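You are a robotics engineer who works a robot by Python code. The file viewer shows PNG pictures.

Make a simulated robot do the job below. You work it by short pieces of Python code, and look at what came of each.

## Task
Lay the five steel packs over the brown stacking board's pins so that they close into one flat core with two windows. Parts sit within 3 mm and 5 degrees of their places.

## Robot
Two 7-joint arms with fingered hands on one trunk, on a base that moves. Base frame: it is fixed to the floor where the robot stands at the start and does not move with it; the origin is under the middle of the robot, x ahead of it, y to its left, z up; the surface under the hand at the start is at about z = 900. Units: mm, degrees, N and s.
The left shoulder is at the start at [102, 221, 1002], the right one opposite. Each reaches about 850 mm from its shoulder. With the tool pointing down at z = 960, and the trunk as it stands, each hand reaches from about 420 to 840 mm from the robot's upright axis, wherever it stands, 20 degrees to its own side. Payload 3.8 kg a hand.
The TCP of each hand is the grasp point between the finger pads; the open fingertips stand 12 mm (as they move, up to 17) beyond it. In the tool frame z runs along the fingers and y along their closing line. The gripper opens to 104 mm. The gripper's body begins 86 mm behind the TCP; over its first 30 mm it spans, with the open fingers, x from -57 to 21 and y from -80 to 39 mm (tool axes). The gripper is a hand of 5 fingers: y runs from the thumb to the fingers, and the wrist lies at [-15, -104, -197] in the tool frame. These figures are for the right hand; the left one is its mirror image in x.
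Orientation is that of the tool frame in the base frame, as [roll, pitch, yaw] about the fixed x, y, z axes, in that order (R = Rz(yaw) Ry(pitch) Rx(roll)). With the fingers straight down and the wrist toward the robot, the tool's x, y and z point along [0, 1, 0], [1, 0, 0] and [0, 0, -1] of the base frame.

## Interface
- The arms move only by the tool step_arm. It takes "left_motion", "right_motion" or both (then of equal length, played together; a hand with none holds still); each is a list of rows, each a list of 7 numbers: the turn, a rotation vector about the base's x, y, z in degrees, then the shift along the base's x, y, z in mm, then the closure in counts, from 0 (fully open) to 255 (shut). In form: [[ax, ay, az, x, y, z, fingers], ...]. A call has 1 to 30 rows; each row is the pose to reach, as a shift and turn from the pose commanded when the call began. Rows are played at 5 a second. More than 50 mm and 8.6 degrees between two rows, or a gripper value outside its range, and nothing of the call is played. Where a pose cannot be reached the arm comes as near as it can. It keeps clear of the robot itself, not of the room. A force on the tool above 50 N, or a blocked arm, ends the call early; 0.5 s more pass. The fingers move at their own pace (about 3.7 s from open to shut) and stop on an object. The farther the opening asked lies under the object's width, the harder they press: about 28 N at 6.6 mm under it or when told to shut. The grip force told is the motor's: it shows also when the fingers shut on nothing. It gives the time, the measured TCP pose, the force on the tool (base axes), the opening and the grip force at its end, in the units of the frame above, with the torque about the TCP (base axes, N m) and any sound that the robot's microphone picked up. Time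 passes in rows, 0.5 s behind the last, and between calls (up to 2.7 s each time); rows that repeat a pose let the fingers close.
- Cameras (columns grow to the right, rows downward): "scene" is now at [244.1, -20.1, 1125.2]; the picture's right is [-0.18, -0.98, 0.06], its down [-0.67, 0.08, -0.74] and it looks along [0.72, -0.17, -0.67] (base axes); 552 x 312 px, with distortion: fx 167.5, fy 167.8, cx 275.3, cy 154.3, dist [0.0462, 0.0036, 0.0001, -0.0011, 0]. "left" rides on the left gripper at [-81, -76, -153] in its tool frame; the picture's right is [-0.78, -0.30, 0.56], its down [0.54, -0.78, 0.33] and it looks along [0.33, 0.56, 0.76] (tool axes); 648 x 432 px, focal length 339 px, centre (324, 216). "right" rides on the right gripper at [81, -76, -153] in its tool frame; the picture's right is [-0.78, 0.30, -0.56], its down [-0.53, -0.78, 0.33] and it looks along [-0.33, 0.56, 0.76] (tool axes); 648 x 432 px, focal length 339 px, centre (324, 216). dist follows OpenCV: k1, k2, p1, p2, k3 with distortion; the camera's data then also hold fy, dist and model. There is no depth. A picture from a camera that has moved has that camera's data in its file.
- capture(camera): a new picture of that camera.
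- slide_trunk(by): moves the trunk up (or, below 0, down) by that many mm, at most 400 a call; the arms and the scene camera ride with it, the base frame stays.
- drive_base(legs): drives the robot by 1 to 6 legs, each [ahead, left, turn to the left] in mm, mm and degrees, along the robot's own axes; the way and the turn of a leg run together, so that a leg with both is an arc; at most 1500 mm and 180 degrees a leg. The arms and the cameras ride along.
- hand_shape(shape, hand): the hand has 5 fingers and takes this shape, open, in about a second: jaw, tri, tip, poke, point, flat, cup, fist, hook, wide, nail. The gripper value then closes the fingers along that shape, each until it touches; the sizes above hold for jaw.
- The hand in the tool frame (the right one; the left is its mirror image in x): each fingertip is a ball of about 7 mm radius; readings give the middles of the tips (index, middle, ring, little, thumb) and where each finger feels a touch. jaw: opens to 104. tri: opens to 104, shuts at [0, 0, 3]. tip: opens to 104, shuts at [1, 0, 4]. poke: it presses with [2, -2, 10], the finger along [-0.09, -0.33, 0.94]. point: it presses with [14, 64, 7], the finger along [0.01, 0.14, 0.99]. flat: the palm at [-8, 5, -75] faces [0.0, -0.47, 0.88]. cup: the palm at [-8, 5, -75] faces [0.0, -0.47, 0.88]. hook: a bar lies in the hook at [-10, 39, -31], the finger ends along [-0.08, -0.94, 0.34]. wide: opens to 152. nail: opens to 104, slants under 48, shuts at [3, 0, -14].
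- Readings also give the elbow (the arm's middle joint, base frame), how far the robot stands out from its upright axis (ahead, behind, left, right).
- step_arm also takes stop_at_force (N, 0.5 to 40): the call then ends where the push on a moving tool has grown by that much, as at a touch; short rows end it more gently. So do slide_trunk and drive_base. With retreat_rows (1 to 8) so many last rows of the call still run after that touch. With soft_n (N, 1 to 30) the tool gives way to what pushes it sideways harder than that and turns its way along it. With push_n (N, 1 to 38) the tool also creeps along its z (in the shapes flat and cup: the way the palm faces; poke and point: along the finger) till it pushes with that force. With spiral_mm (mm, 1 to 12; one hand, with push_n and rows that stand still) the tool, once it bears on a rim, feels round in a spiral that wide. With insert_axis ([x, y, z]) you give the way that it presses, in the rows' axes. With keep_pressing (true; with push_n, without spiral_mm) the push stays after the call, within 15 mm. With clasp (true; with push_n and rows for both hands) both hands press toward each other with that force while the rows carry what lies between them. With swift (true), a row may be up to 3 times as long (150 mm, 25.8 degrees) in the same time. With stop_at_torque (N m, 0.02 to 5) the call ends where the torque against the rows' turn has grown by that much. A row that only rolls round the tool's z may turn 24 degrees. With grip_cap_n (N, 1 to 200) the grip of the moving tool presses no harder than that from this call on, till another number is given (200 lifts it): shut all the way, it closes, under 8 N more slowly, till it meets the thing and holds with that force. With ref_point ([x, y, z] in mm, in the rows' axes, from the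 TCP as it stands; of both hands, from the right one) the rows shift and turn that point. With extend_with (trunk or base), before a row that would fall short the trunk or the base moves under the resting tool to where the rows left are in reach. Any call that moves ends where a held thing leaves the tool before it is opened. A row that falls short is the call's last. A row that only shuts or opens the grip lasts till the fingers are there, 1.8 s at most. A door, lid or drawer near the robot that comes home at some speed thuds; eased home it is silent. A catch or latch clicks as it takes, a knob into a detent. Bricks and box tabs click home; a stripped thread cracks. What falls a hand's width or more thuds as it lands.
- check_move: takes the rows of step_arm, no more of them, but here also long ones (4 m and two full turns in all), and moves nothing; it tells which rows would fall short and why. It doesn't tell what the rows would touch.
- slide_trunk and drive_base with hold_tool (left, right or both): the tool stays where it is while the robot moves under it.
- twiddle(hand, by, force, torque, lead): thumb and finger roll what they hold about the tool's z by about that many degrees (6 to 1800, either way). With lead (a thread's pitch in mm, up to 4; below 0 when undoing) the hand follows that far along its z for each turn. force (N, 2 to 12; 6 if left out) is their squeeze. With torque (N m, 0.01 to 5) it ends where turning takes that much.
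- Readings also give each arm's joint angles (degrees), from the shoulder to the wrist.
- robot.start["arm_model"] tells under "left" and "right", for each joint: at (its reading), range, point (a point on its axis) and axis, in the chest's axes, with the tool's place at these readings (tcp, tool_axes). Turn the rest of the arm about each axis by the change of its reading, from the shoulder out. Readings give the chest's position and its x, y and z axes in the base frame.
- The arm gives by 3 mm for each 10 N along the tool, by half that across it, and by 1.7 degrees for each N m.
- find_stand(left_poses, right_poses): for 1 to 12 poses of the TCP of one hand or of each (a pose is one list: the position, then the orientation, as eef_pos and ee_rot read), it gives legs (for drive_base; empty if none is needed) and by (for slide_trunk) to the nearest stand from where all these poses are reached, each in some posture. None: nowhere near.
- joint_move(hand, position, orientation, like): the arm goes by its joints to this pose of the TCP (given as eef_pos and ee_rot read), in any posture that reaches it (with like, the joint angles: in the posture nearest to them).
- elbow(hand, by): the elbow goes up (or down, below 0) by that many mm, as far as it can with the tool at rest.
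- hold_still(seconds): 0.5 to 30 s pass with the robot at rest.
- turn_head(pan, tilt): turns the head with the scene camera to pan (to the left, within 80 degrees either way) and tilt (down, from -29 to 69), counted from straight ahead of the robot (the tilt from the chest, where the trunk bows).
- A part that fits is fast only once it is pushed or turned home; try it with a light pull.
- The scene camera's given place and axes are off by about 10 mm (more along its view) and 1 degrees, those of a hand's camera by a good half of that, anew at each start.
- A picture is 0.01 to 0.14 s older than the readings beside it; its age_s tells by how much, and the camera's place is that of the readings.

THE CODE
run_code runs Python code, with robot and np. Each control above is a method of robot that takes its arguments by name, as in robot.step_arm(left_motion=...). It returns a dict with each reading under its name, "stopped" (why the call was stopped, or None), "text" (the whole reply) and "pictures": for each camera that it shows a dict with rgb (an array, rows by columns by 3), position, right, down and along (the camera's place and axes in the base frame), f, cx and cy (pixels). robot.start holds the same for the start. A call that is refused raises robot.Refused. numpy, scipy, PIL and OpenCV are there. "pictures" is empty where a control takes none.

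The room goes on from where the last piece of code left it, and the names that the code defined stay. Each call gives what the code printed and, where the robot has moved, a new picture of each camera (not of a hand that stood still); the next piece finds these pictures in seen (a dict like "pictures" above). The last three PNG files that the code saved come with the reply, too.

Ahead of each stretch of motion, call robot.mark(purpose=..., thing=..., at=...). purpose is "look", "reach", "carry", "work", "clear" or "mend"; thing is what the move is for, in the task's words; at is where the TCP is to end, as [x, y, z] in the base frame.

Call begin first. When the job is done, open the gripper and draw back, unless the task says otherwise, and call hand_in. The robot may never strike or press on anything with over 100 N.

Request:
begin()

```text
The code runs in /workdir/runs/start0.
clock: 0.0
left_eef_pos: [556.0, 194.2, 1165.5]
left_ee_rot: [-179.9, 0.0, 90.0]
left_contact_force: [0.0, -0.1, -0.6]
left_ft_torque: [0.03, 0.01, 0.0]
left_gripper_width: 103.7
left_grip_force: 0.1
left_shape: jaw
left_fingertips: [[-5.1, 57.8, 3.0], [11.9, 58.7, 3.9], [28.2, 60.1, 0.3], [42.9, 56.6, -18.6], [-0.7, -59.5, 1.5]]
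left_joint angles: [129.6, 36.4, -52.4, 83.5, 72.3, -115.2, 38.7]
left_elbow: [327.3, 372.8, 1108.4]
right_eef_pos: [461.6, -185.4, 1218.6]
right_ee_rot: [180.0, 0.0, 90.0]
right_contact_force: [-0.4, 0.1, 0.0]
right_ft_torque: [-0.02, 0.02, -0.02]
right_gripper_width: 103.7
right_grip_force: 0.0
right_shape: jaw
right_fingertips: [[6.2, 58.5, 3.0], [-11.6, 59.0, 3.5], [-28.1, 59.4, 0.5], [-43.8, 56.6, -19.7], [1.0, -58.9, 1.9]]
right_joint angles: [152.3, 42.8, -69.3, 88.3, -85.6, 115.2, -132.6]
right_elbow: [264.1, -399.7, 1169.3]
trunk travel left (down, up): [-100.0, 356.0]
robot x, y, heading: [0.6, 1.5, 0.0]
stands out: [631.0, 316.0, 455.0, 475.0]
chest position: [64.8, -0.6, 1013.7]
chest axes: [[0.9461, 0.0, -0.3239], [0.0, 1.0, 0.0], [0.3239, 0.0, 0.9461]]
head pan, tilt: [-10.9, 23.9]
at 0 s; pictures: scene, right, left
```

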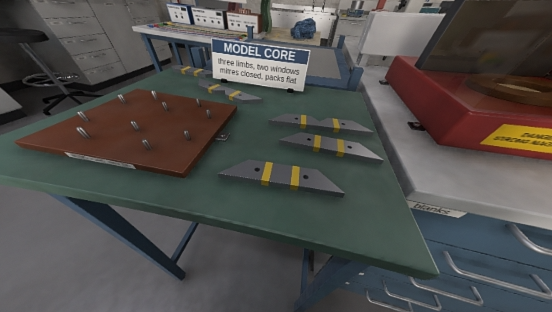

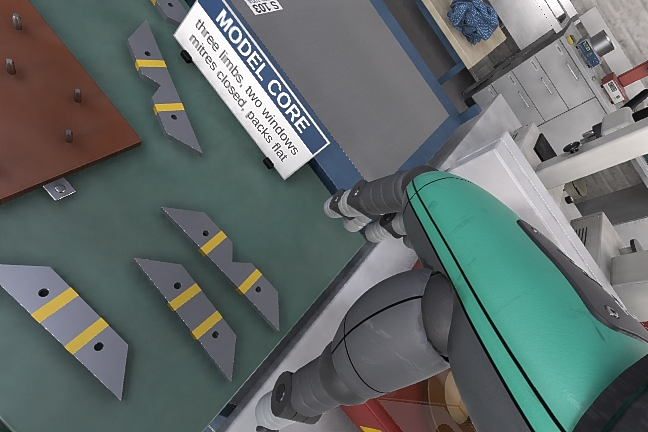

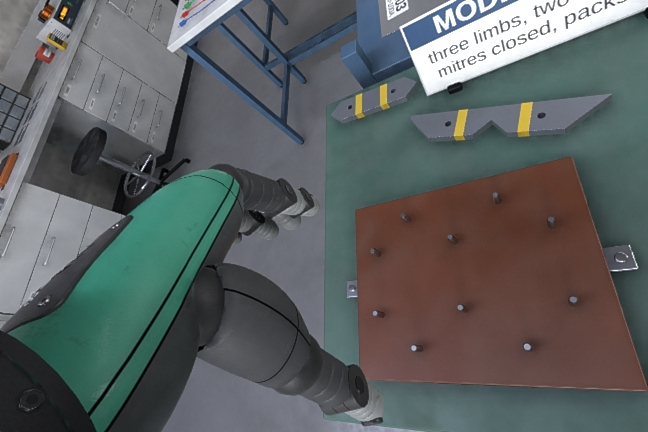

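```python
import numpy as np, cv2, os, pickle
from PIL import Image
print(os.getcwd())
s=robot.start
print(s.keys())
for k,p in s['pictures'].items():
    print(k,{a:(b if a!='rgb' else b.shape) for a,b in p.items()})
    Image.fromarray(p['rgb']).resize((p['rgb'].shape[1]*3,p['rgb'].shape[0]*3),Image.LANCZOS).save(f's_{k}.png')
print(s['arm_model'])
print([m for m in dir(robot) if not m.startswith('_')])
```

```text
/workdir/runs/start0
dict_keys(['stopped', 'text', 'clock', 'left_eef_pos', 'left_ee_rot', 'left_contact_force', 'left_ft_torque', 'left_gripper_width', 'left_grip_force', 'left_shape', 'left_fingertips', 'left_joint angles', 'left_elbow', 'right_eef_pos', 'right_ee_rot', 'right_contact_force', 'right_ft_torque', 'right_gripper_width', 'right_grip_force', 'right_shape', 'right_fingertips', 'right_joint angles', 'right_elbow', 'trunk travel left (down, up)', 'robot x, y, heading', 'stands out', 'chest position', 'chest axes', 'head pan, tilt', 'pictures', 'arm_model'])
scene {'position': array([ 244.1,  -20.1, 1125.2]), 'right': array([-0.1789, -0.982 ,  0.0612]), 'down': array([-0.6731,  0.0767, -0.7356]), 'along': array([ 0.7176, -0.1728, -0.6746]), 'f': 167.5, 'cx': 275.3, 'cy': 154.3, 'fy': 167.8, 'dist': array([ 0.0462,  0.0036,  0.0001, -0.0011,  0.    ]), 'model': 'radial', 'age_s': 0.051, 'rgb': (312, 552, 3)}
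right {'position': array([ 383. , -104.4, 1371.1]), 'right': array([ 0.2953, -0.7759,  0.5574]), 'down': array([-0.7772, -0.5344, -0.3323]), 'along': array([ 0.5558, -0.3351, -0.7608]), 'f': 339.2, 'cx': 324.0, 'cy': 216.0, 'age_s': 0.046, 'rgb': (432, 648, 3)}
left {'position': array([ 478. ,  113.3, 1316.5]), 'right': array([-0.2962, -0.7759, -0.5569]), 'down': array([-0.7771,  0.5348, -0.3318]), 'along': array([ 0.5552,  0.3345, -0.7615]), 'f': 339.2, 'cx': 324.0, 'cy': 216.0, 'age_s': 0.043, 'rgb': (432, 648, 3)}
{'left': {'at': [129.61, 36.36, -52.43, 83.46, 72.27, -115.17, 38.73], 'range': [[-66.0, 170.0], [-23.0, 147.0], [-147.0, 147.0], [2.0, 144.0], [-164.0, 164.0], [-115.0, 115.0], [-172.0, 172.0]], 'point': [[39.6, 152.1, 0.2], [39.6, 221.1, 0.2], [93.9, 273.0, 45.2], [219.9, 375.3, 172.9], [242.8, 335.4, 271.8], [252.6, 209.1, 455.3], [298.1, 209.1, 424.4]], 'axis': [[0.0, -1.0, 0.0], [-0.6379, 0.0, 0.7702], [-0.6202, -0.5928, -0.5137], [0.7839, -0.491, -0.3799], [-0.0438, 0.5666, -0.8228], [-0.3511, -0.7798, -0.5183], [-0.8279, 0.0, 0.5609]], 'slides': [False, False, False, False, False, False, False], 'tcp': [415.2, 194.1, 302.5], 'tool_axes': [[0.0002, 1.0, 0.0004], [0.9462, -0.0004, 0.3236], [0.3236, 0.0003, -0.9462]]}, 'right': {'at': [152.29, 42.76, -69.26, 88.27, -85.61, 115.16, -132.63], 'range': [[-66.0, 170.0], [-23.0, 147.0], [-147.0, 147.0], [2.0, 144.0], [-164.0, 164.0], [-115.0, 115.0], [-172.0, 172.0]], 'point': [[39.6, -152.1, 0.2], [39.6, -221.1, 0.2], [69.5, -280.6, 57.1], [138.7, -399.0, 211.5], [147.9, -349.8, 308.4], [146.0, -201.3, 474.8], [191.6, -201.3, 443.9]], 'axis': [[0.0, -1.0, 0.0], [0.8855, 0.0, -0.4647], [0.3412, -0.6789, 0.6502], [-0.9398, -0.2601, 0.2216], [-0.0083, 0.6659, 0.746], [-0.4126, 0.6773, -0.6091], [0.828, 0.0, -0.5607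]], 'slides': [False, False, False, False, False, False, False], 'tcp': [308.7, -186.3, 322.0], 'tool_axes': [[0.0, 1.0, 0.0001], [0.9461, 0.0, 0.3238], [0.3238, 0.0001, -0.9461]]}}
['Refused', 'start']
at 0 s; pictures: s_scene.png, s_right.png, s_left.png
```

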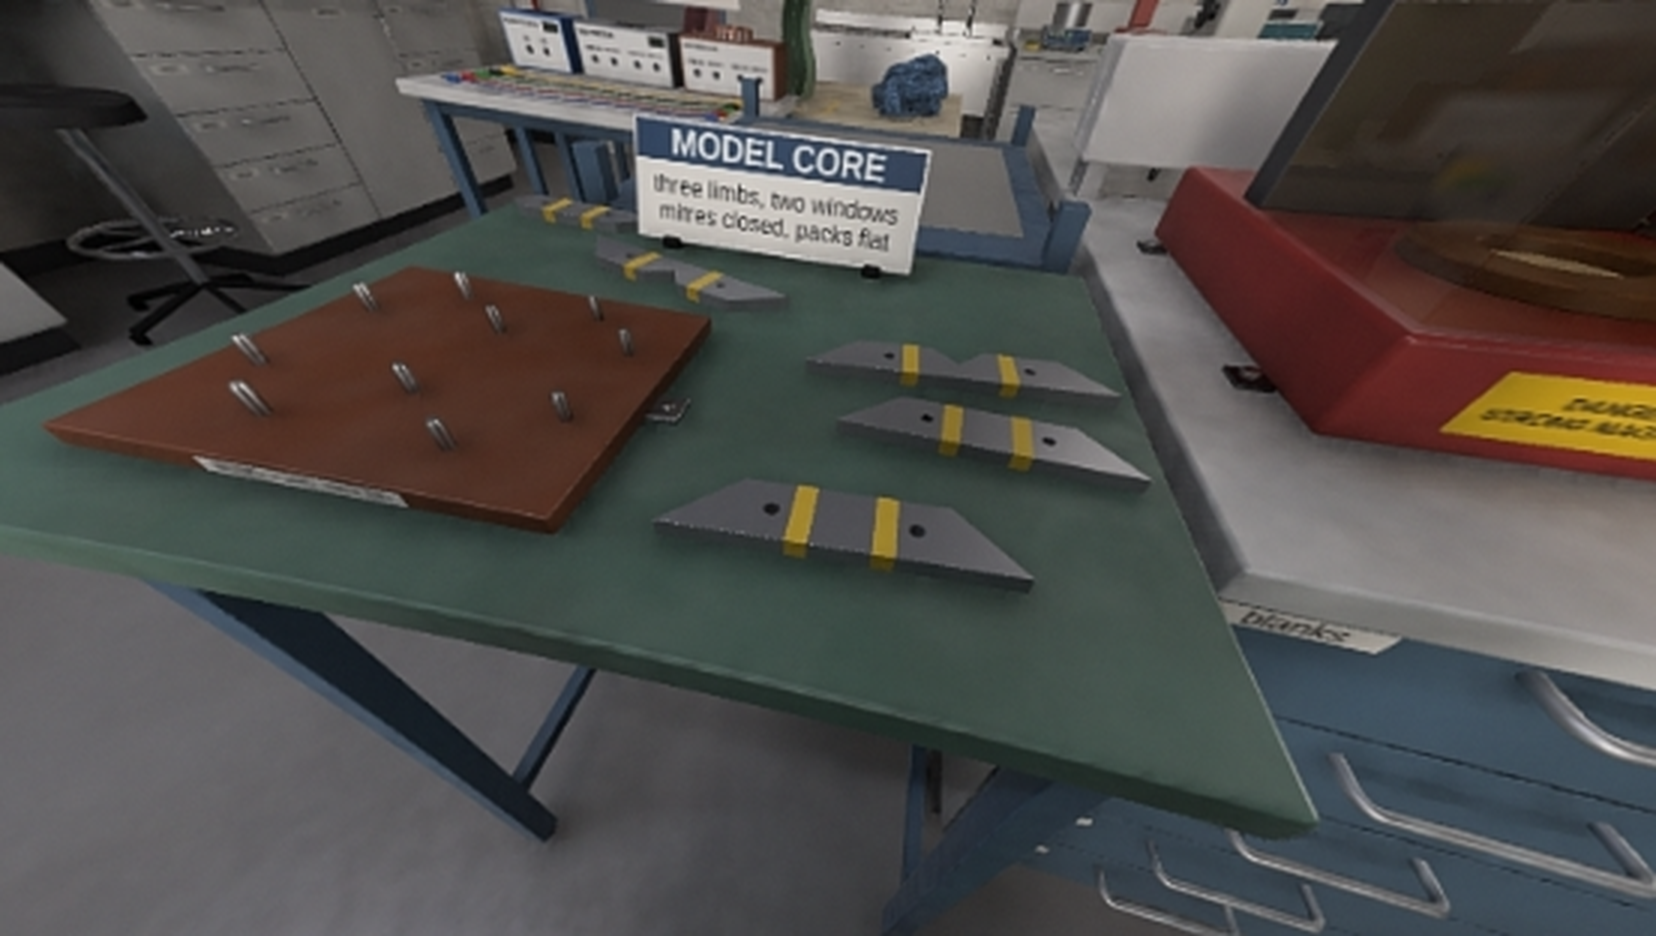

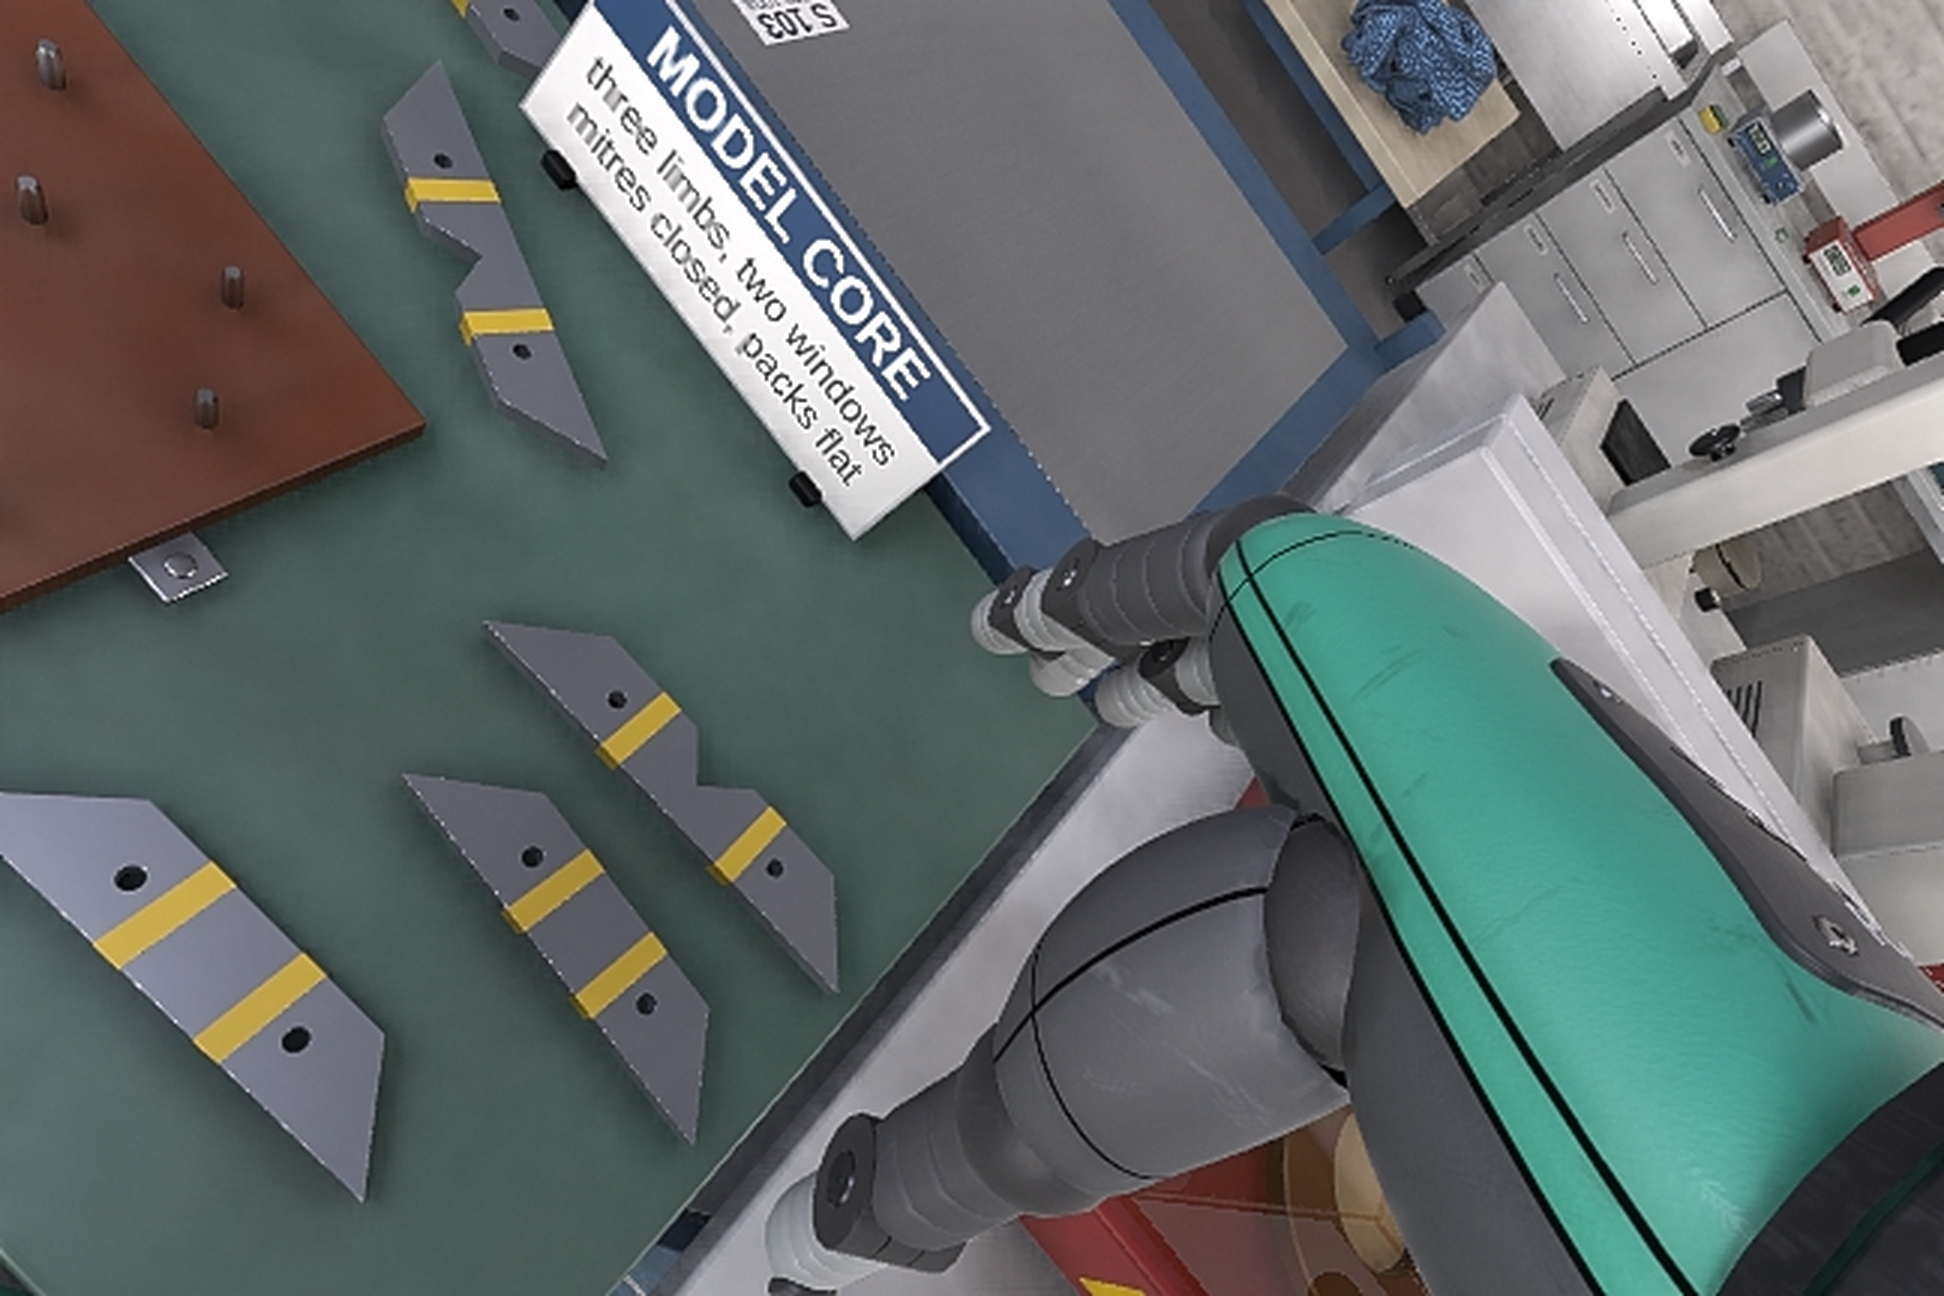

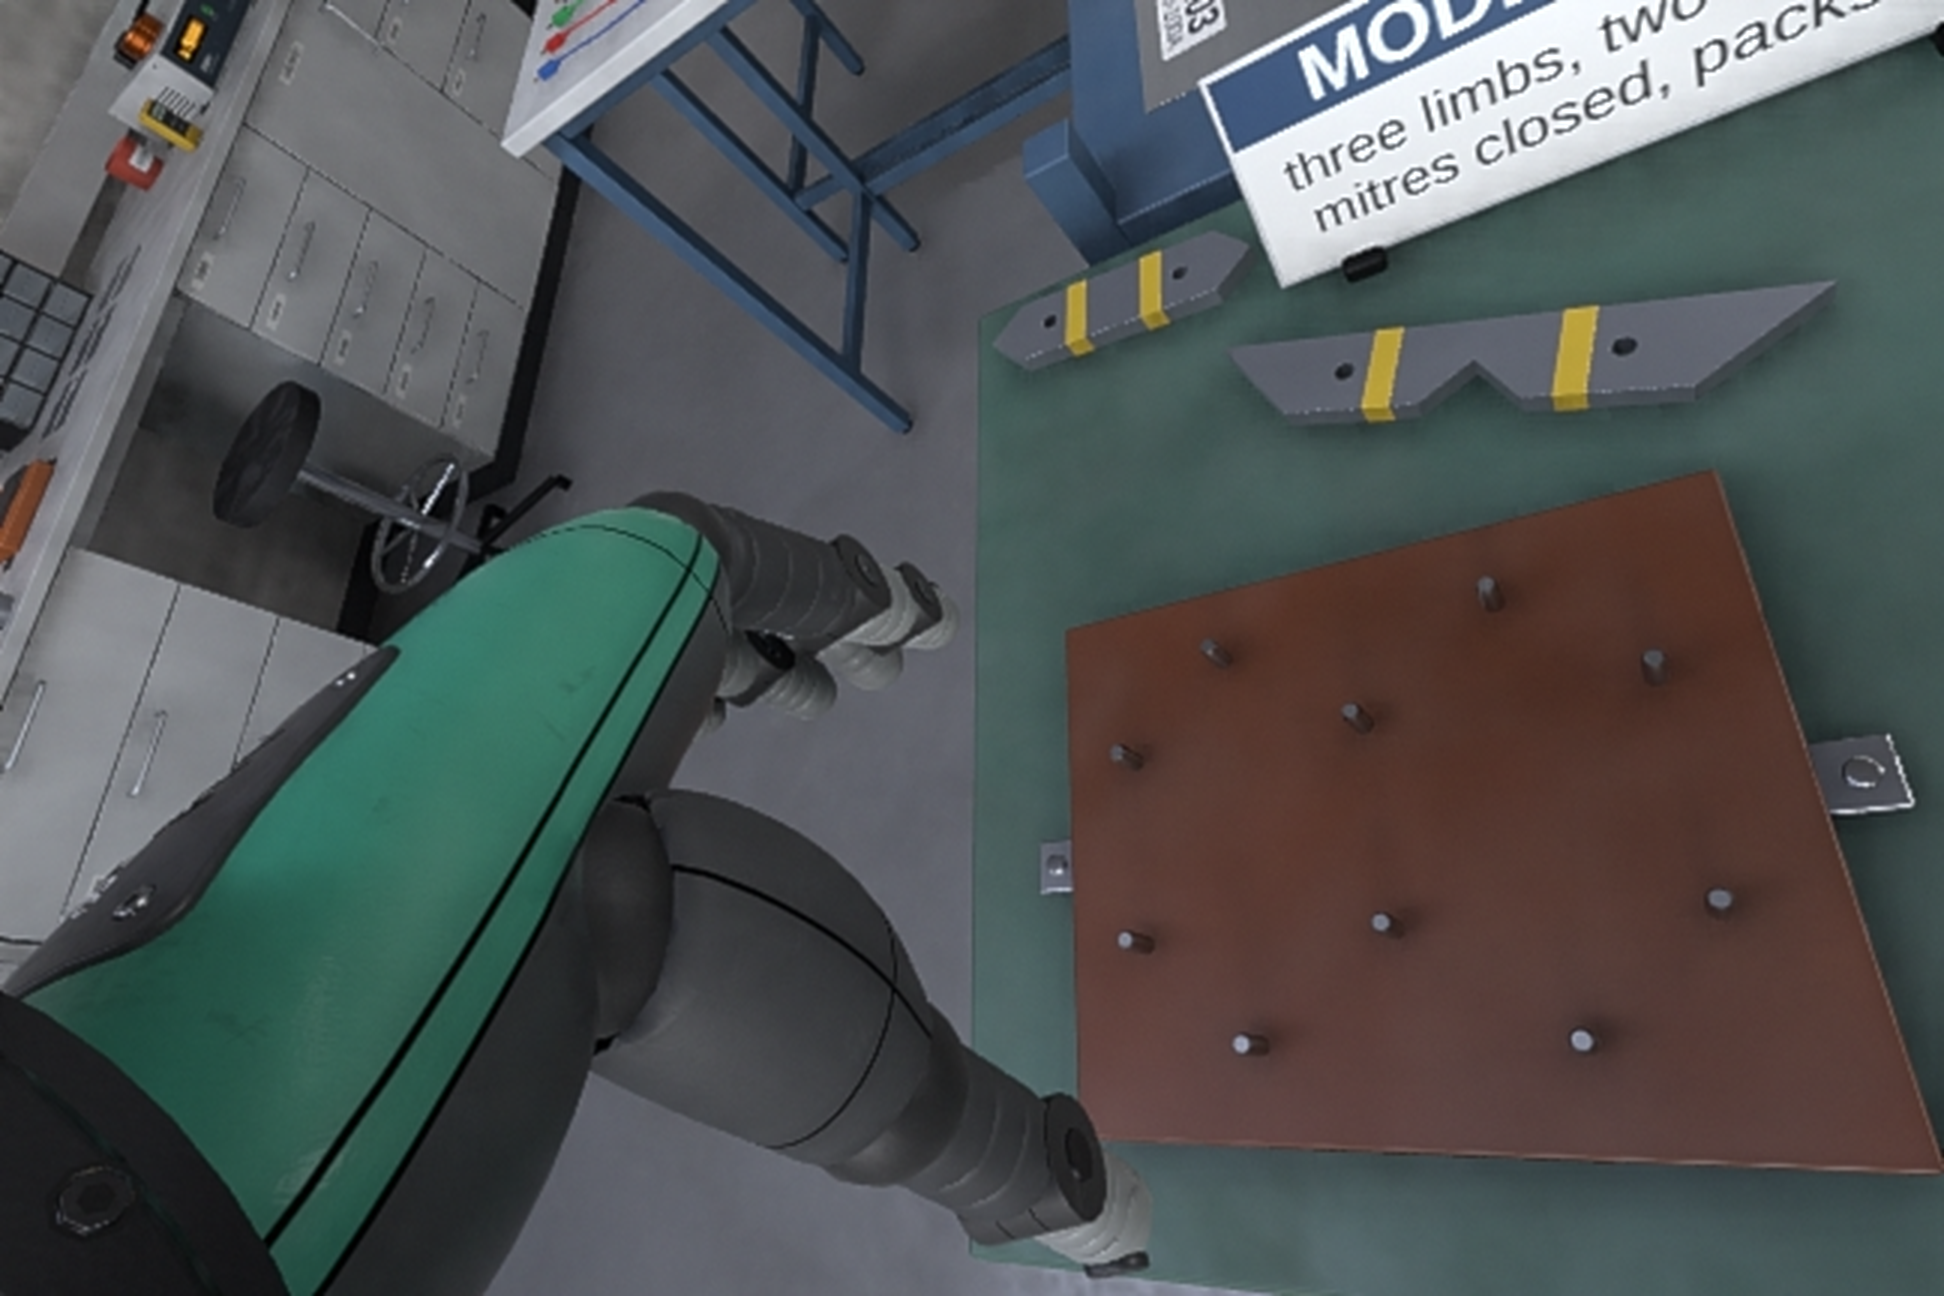

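```python
from scipy.spatial.transform import Rotation as Rot
from scipy.optimize import least_squares
def camR(p): return np.stack([p['right'],p['down'],p['along']],1)
def proj(p,X):
    X=np.asarray(X,float); Y=(X-p['position'])@camR(p)
    x=Y[...,0]/Y[...,2]; y=Y[...,1]/Y[...,2]
    if 'dist' in p:
        k1,k2,p1,p2,k3=p['dist']; r2=x*x+y*y; g=1+k1*r2+k2*r2**2+k3*r2**3
        x,y=x*g+2*p1*x*y+p2*(r2+2*x*x), y*g+p1*(r2+2*y*y)+2*p2*x*y
    return np.stack([p['cx']+p['f']*x,p['cy']+p.get('fy',p['f'])*y],-1)
def ray(p,uv):
    uv=np.asarray(uv,float).reshape(-1,2)
    K=np.array([[p['f'],0,p['cx']],[0,p.get('fy',p['f']),p['cy']],[0,0,1]])
    if 'dist' in p:
        xy=cv2.undistortPointsIter(uv.reshape(-1,1,2),K,np.array(p['dist']),None,None,(3,100,1e-10)).reshape(-1,2)
    else: xy=(uv-K[:2,2])/[K[0,0],K[1,1]]
    d=np.c_[xy,np.ones(len(xy))]@camR(p).T
    return d/np.linalg.norm(d,axis=1,keepdims=True)
def onz(p,uv,z):
    d=ray(p,uv); t=(z-p['position'][2])/d[:,2]
    return p['position']+d*t[:,None]
def ortho(p,z,x0,x1,y0,y1,sc=2,grid=50):
    xs=np.arange(x1,x0,-1/sc); ys=np.arange(y1,y0,-1/sc)
    X,Y=np.meshgrid(xs,ys,indexing='ij')
    P=np.stack([X,Y,np.full_like(X,z)],-1)
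    uv=proj(p,P).astype(np.float32)
    uv[((P-p['position'])@p['along'])<1]=-100
    im=cv2.remap(np.clip(p['rgb'],0,255).astype(np.uint8),uv[...,0],uv[...,1],cv2.INTER_CUBIC)
    if grid:
        for x in range(int(np.ceil(x0/grid))*grid,int(x1),grid):
            r=int((x1-x)*sc); cv2.line(im,(0,r),(im.shape[1],r),(255,255,255),1); cv2.putText(im,str(x),(2,r-2),0,0.45,(255,255,0),1)
        for y in range(int(np.ceil(y0/grid))*grid,int(y1),grid):
            c=int((y1-y)*sc); cv2.line(im,(c,0),(c,im.shape[0]),(255,255,255),1); cv2.putText(im,str(y),(c+2,12),0,0.45,(255,255,0),1)
    return im
def avgcap(cam,n=6):
    ps=[robot.capture(camera=cam)['pictures'][cam] for i in range(n)]
    p=dict(ps[-1]); p['rgb']=np.mean([q['rgb'].astype(float) for q in ps],0).round().astype(np.uint8)
    print(cam,'noise',np.std(ps[0]['rgb'].astype(float)-ps[1]['rgb']))
    return p
P0={k:dict(v) for k,v in s['pictures'].items()}
for k,p in P0.items():
    Image.fromarray(ortho(p,908,300,900,-400,400,2)).save(f'o_{k}.png')
```

```text
at 0 s; pictures: o_scene.png, o_right.png, o_left.png
```

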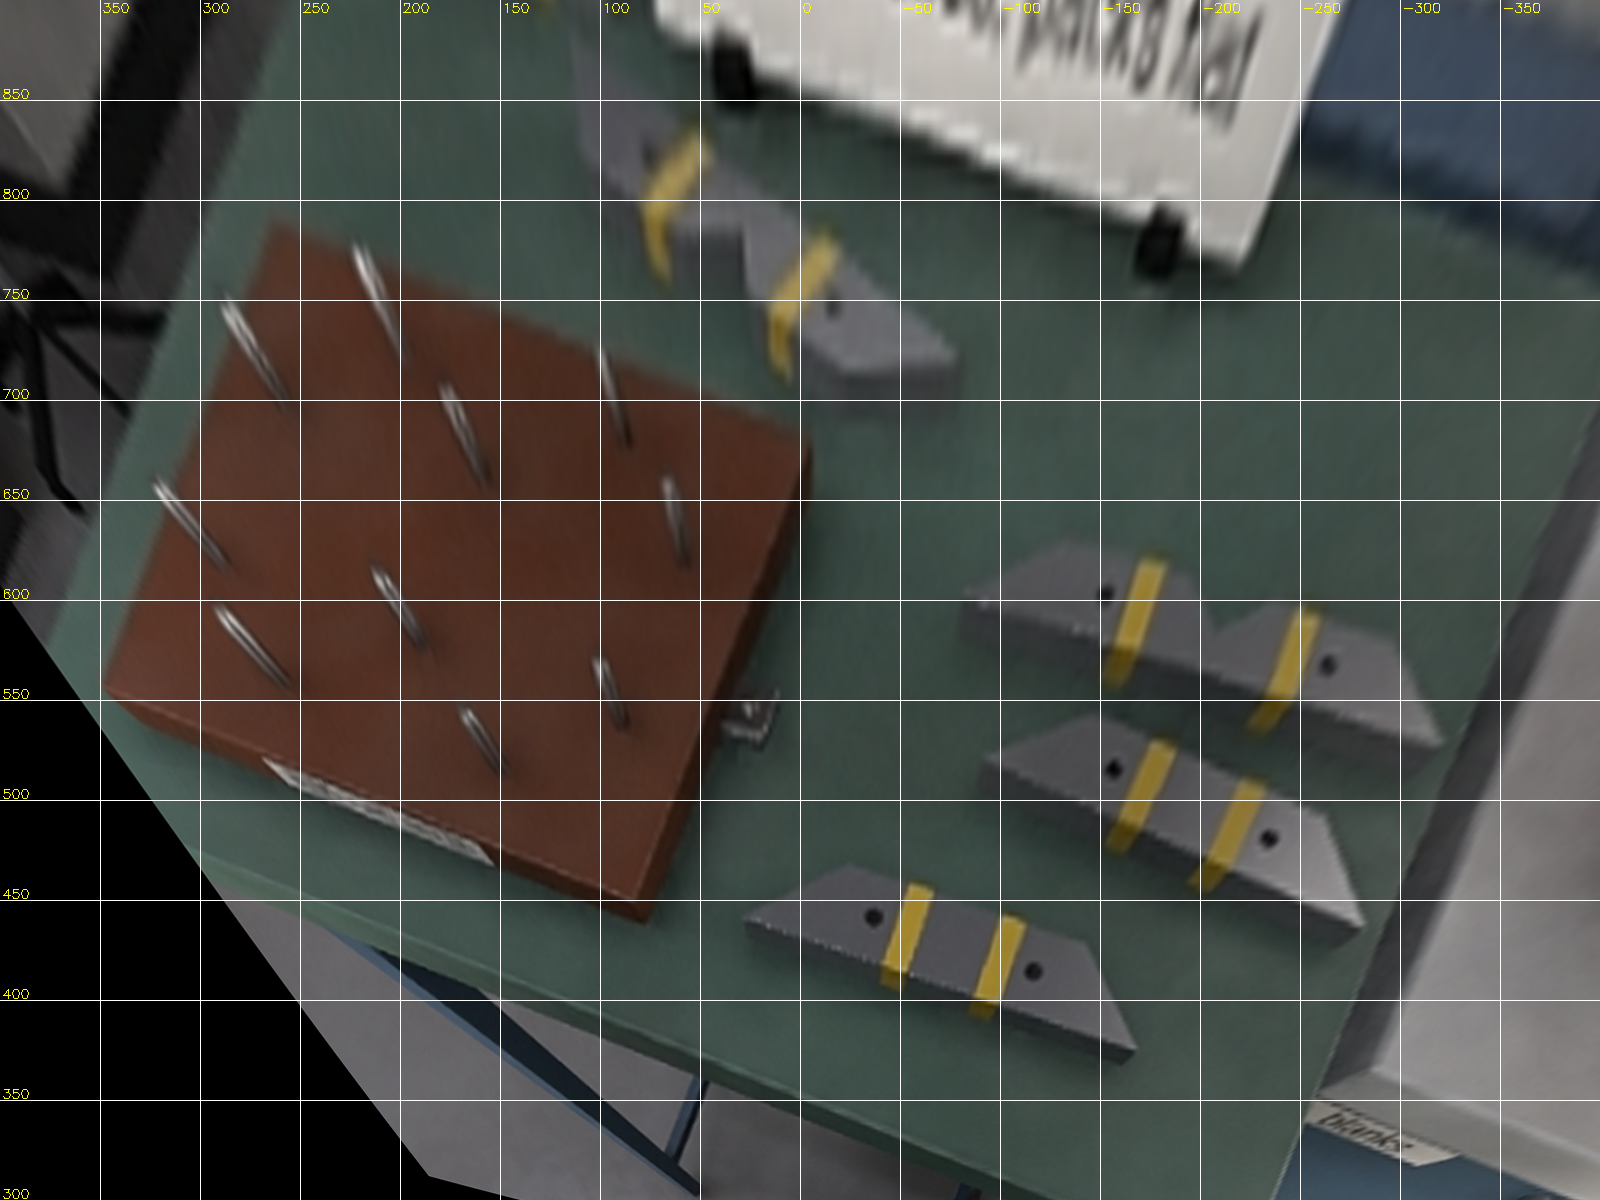

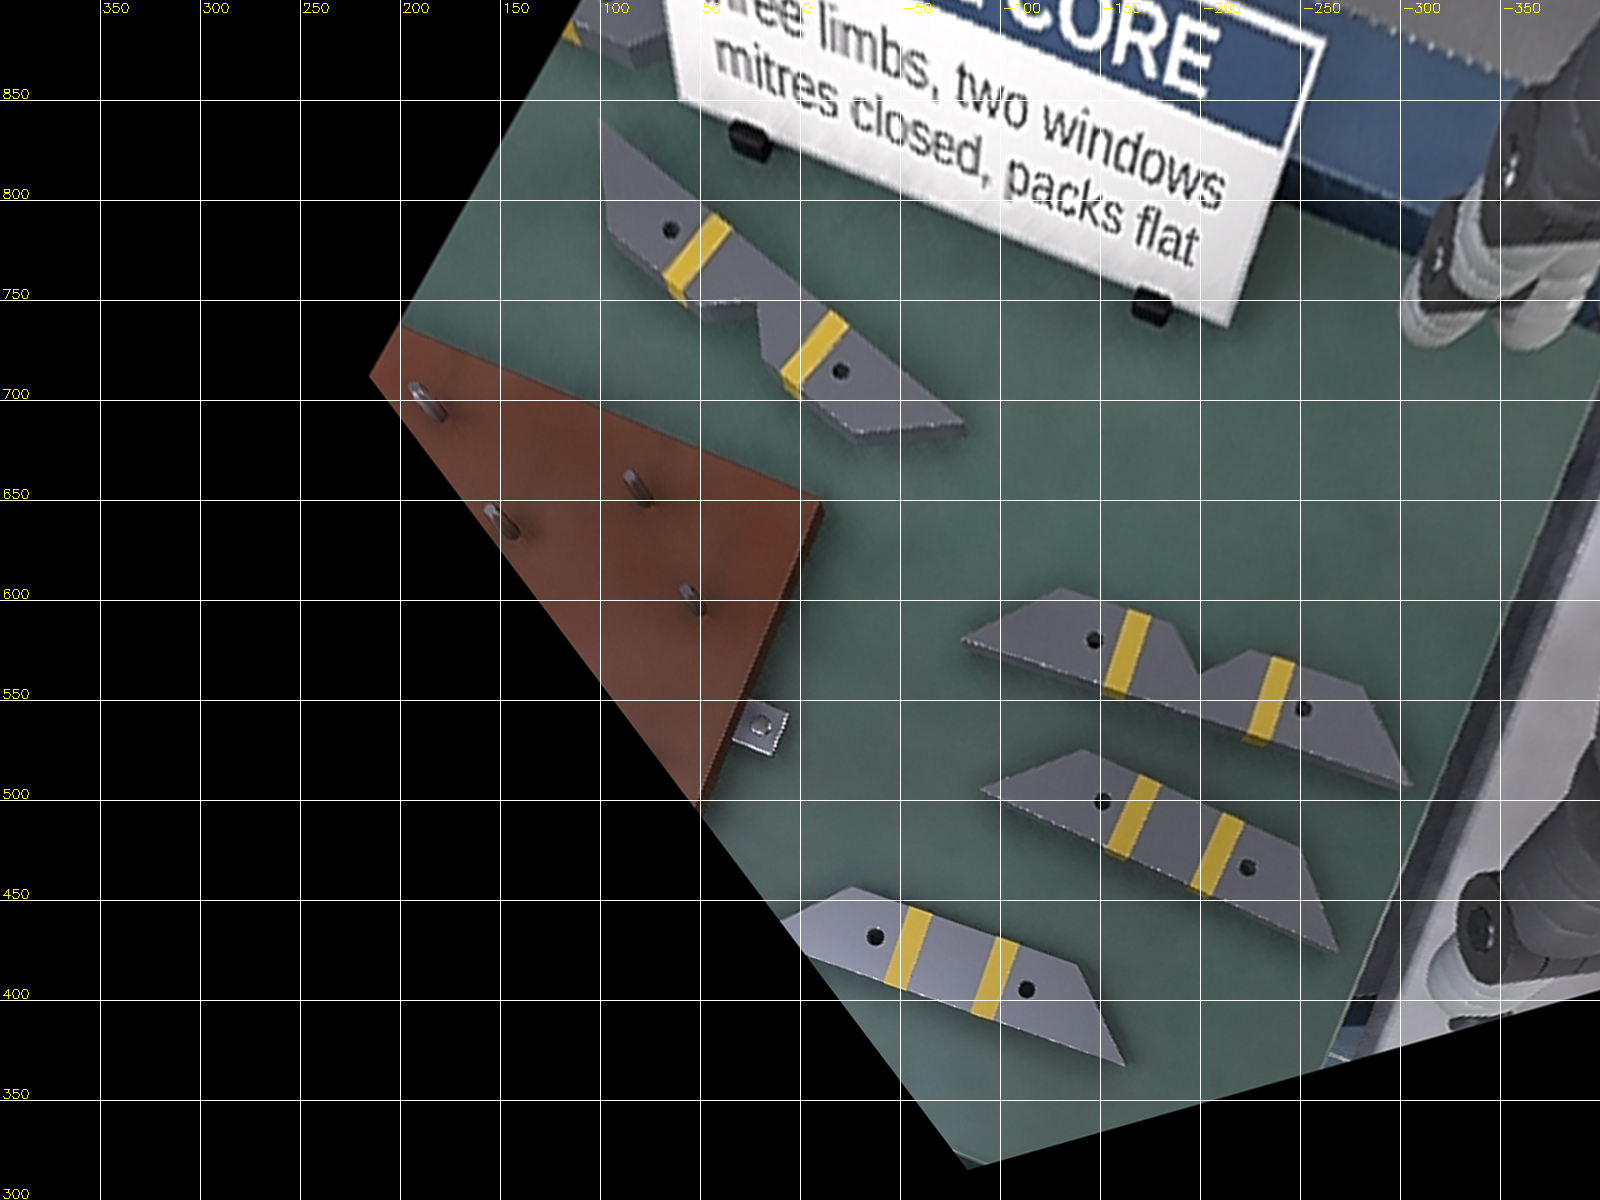

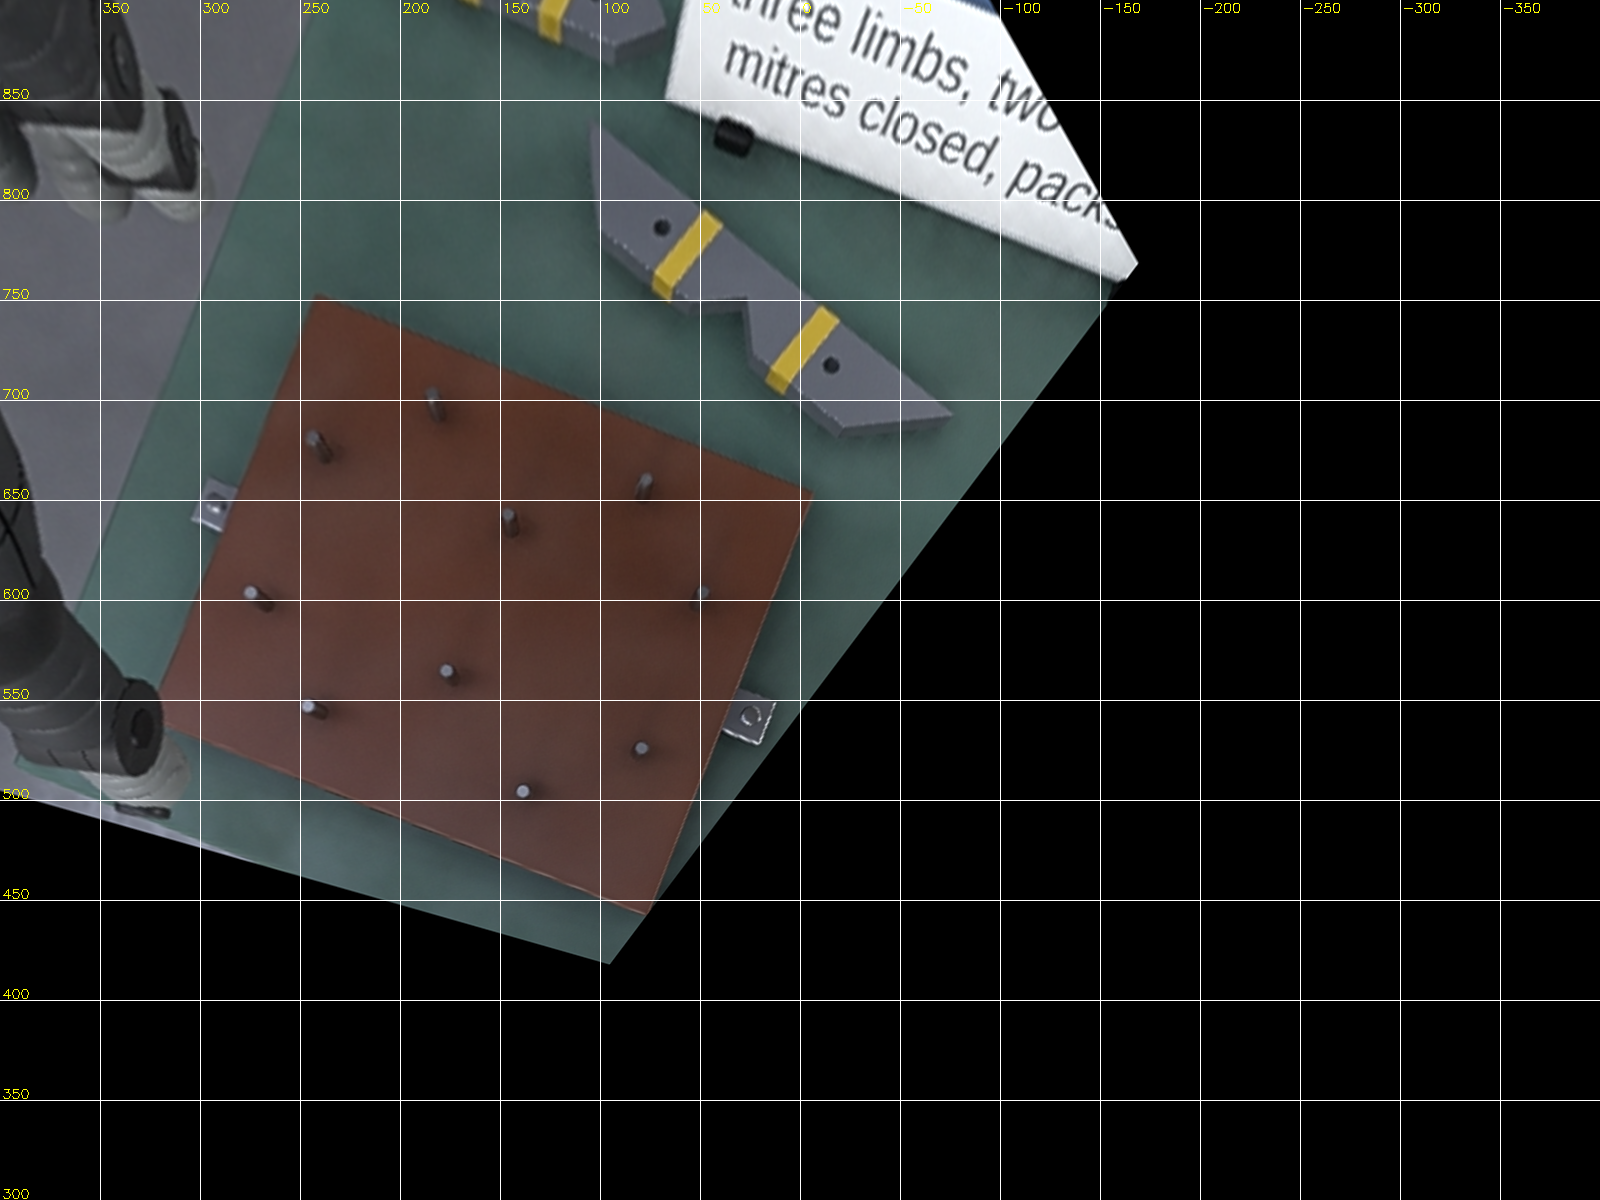

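```python
A0={k:avgcap(k,8) for k in ['scene','left','right']}
def zoom(p,u0,v0,u1,v1,sc=8,name=None,gain=1.0,pts=None,step=10):
    im=p['rgb']
    M=np.array([[sc,0,-u0*sc],[0,sc,-v0*sc]],float)
    o=cv2.warpAffine(im,M,(int((u1-u0)*sc),int((v1-v0)*sc)),flags=cv2.INTER_CUBIC)
    o=np.clip(o.astype(float)*gain,0,255).astype(np.uint8)
    for u in range(int(np.ceil(u0/step))*step,int(u1),step):
        c=int((u-u0)*sc); cv2.line(o,(c,0),(c,8),(255,255,0),1); cv2.putText(o,str(u),(c+2,18),0,0.4,(255,255,0),1)
    for v in range(int(np.ceil(v0/step))*step,int(v1),step):
        r=int((v-v0)*sc); cv2.line(o,(0,r),(8,r),(255,255,0),1); cv2.putText(o,str(v),(10,r+4),0,0.4,(255,255,0),1)
    if pts is not None:
        for q in pts: cv2.circle(o,(int(round((q[0]-u0)*sc)),int(round((q[1]-v0)*sc))),2,(255,0,0),-1)
    if name: Image.fromarray(o).save(name)
    return o
zoom(A0['left'],360,180,600,370,7,'z1.png',1.6)
zoom(A0['left'],320,60,630,160,6,'z2.png',1.6)
zoom(A0['scene'],0,60,280,190,7,'z3.png',1.5)
for k in A0: print(A0[k]['position'],P0[k]['position'],A0[k]['along'],P0[k]['along'])
print(onz(P0['scene'],[[181,278],[297,311],[310,272]],0))
print(robot.capture(camera='left')['text'])
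```

```text
scene noise 1.0815377374504018
left noise 2.7252633670858373
right noise 1.15230679643807
[ 244.1  -20.1 1125.2] [ 244.1  -20.1 1125.2] [ 0.7176 -0.1728 -0.6746] [ 0.7176 -0.1728 -0.6746]
[ 478.   113.3 1316.5] [ 478.   113.3 1316.5] [ 0.5552  0.3345 -0.7615] [ 0.5552  0.3345 -0.7615]
[ 383.  -104.4 1371.1] [ 383.  -104.4 1371.1] [ 0.5558 -0.3351 -0.7608] [ 0.5558 -0.3351 -0.7608]
[[ 552.9706857   357.28800852    0.        ]
 [ 321.23602339 -212.63458556    0.        ]
 [ 456.77055926 -328.38215289    0.        ]]
taken
at 0 s; pictures: z1.png, z2.png, z3.png
```

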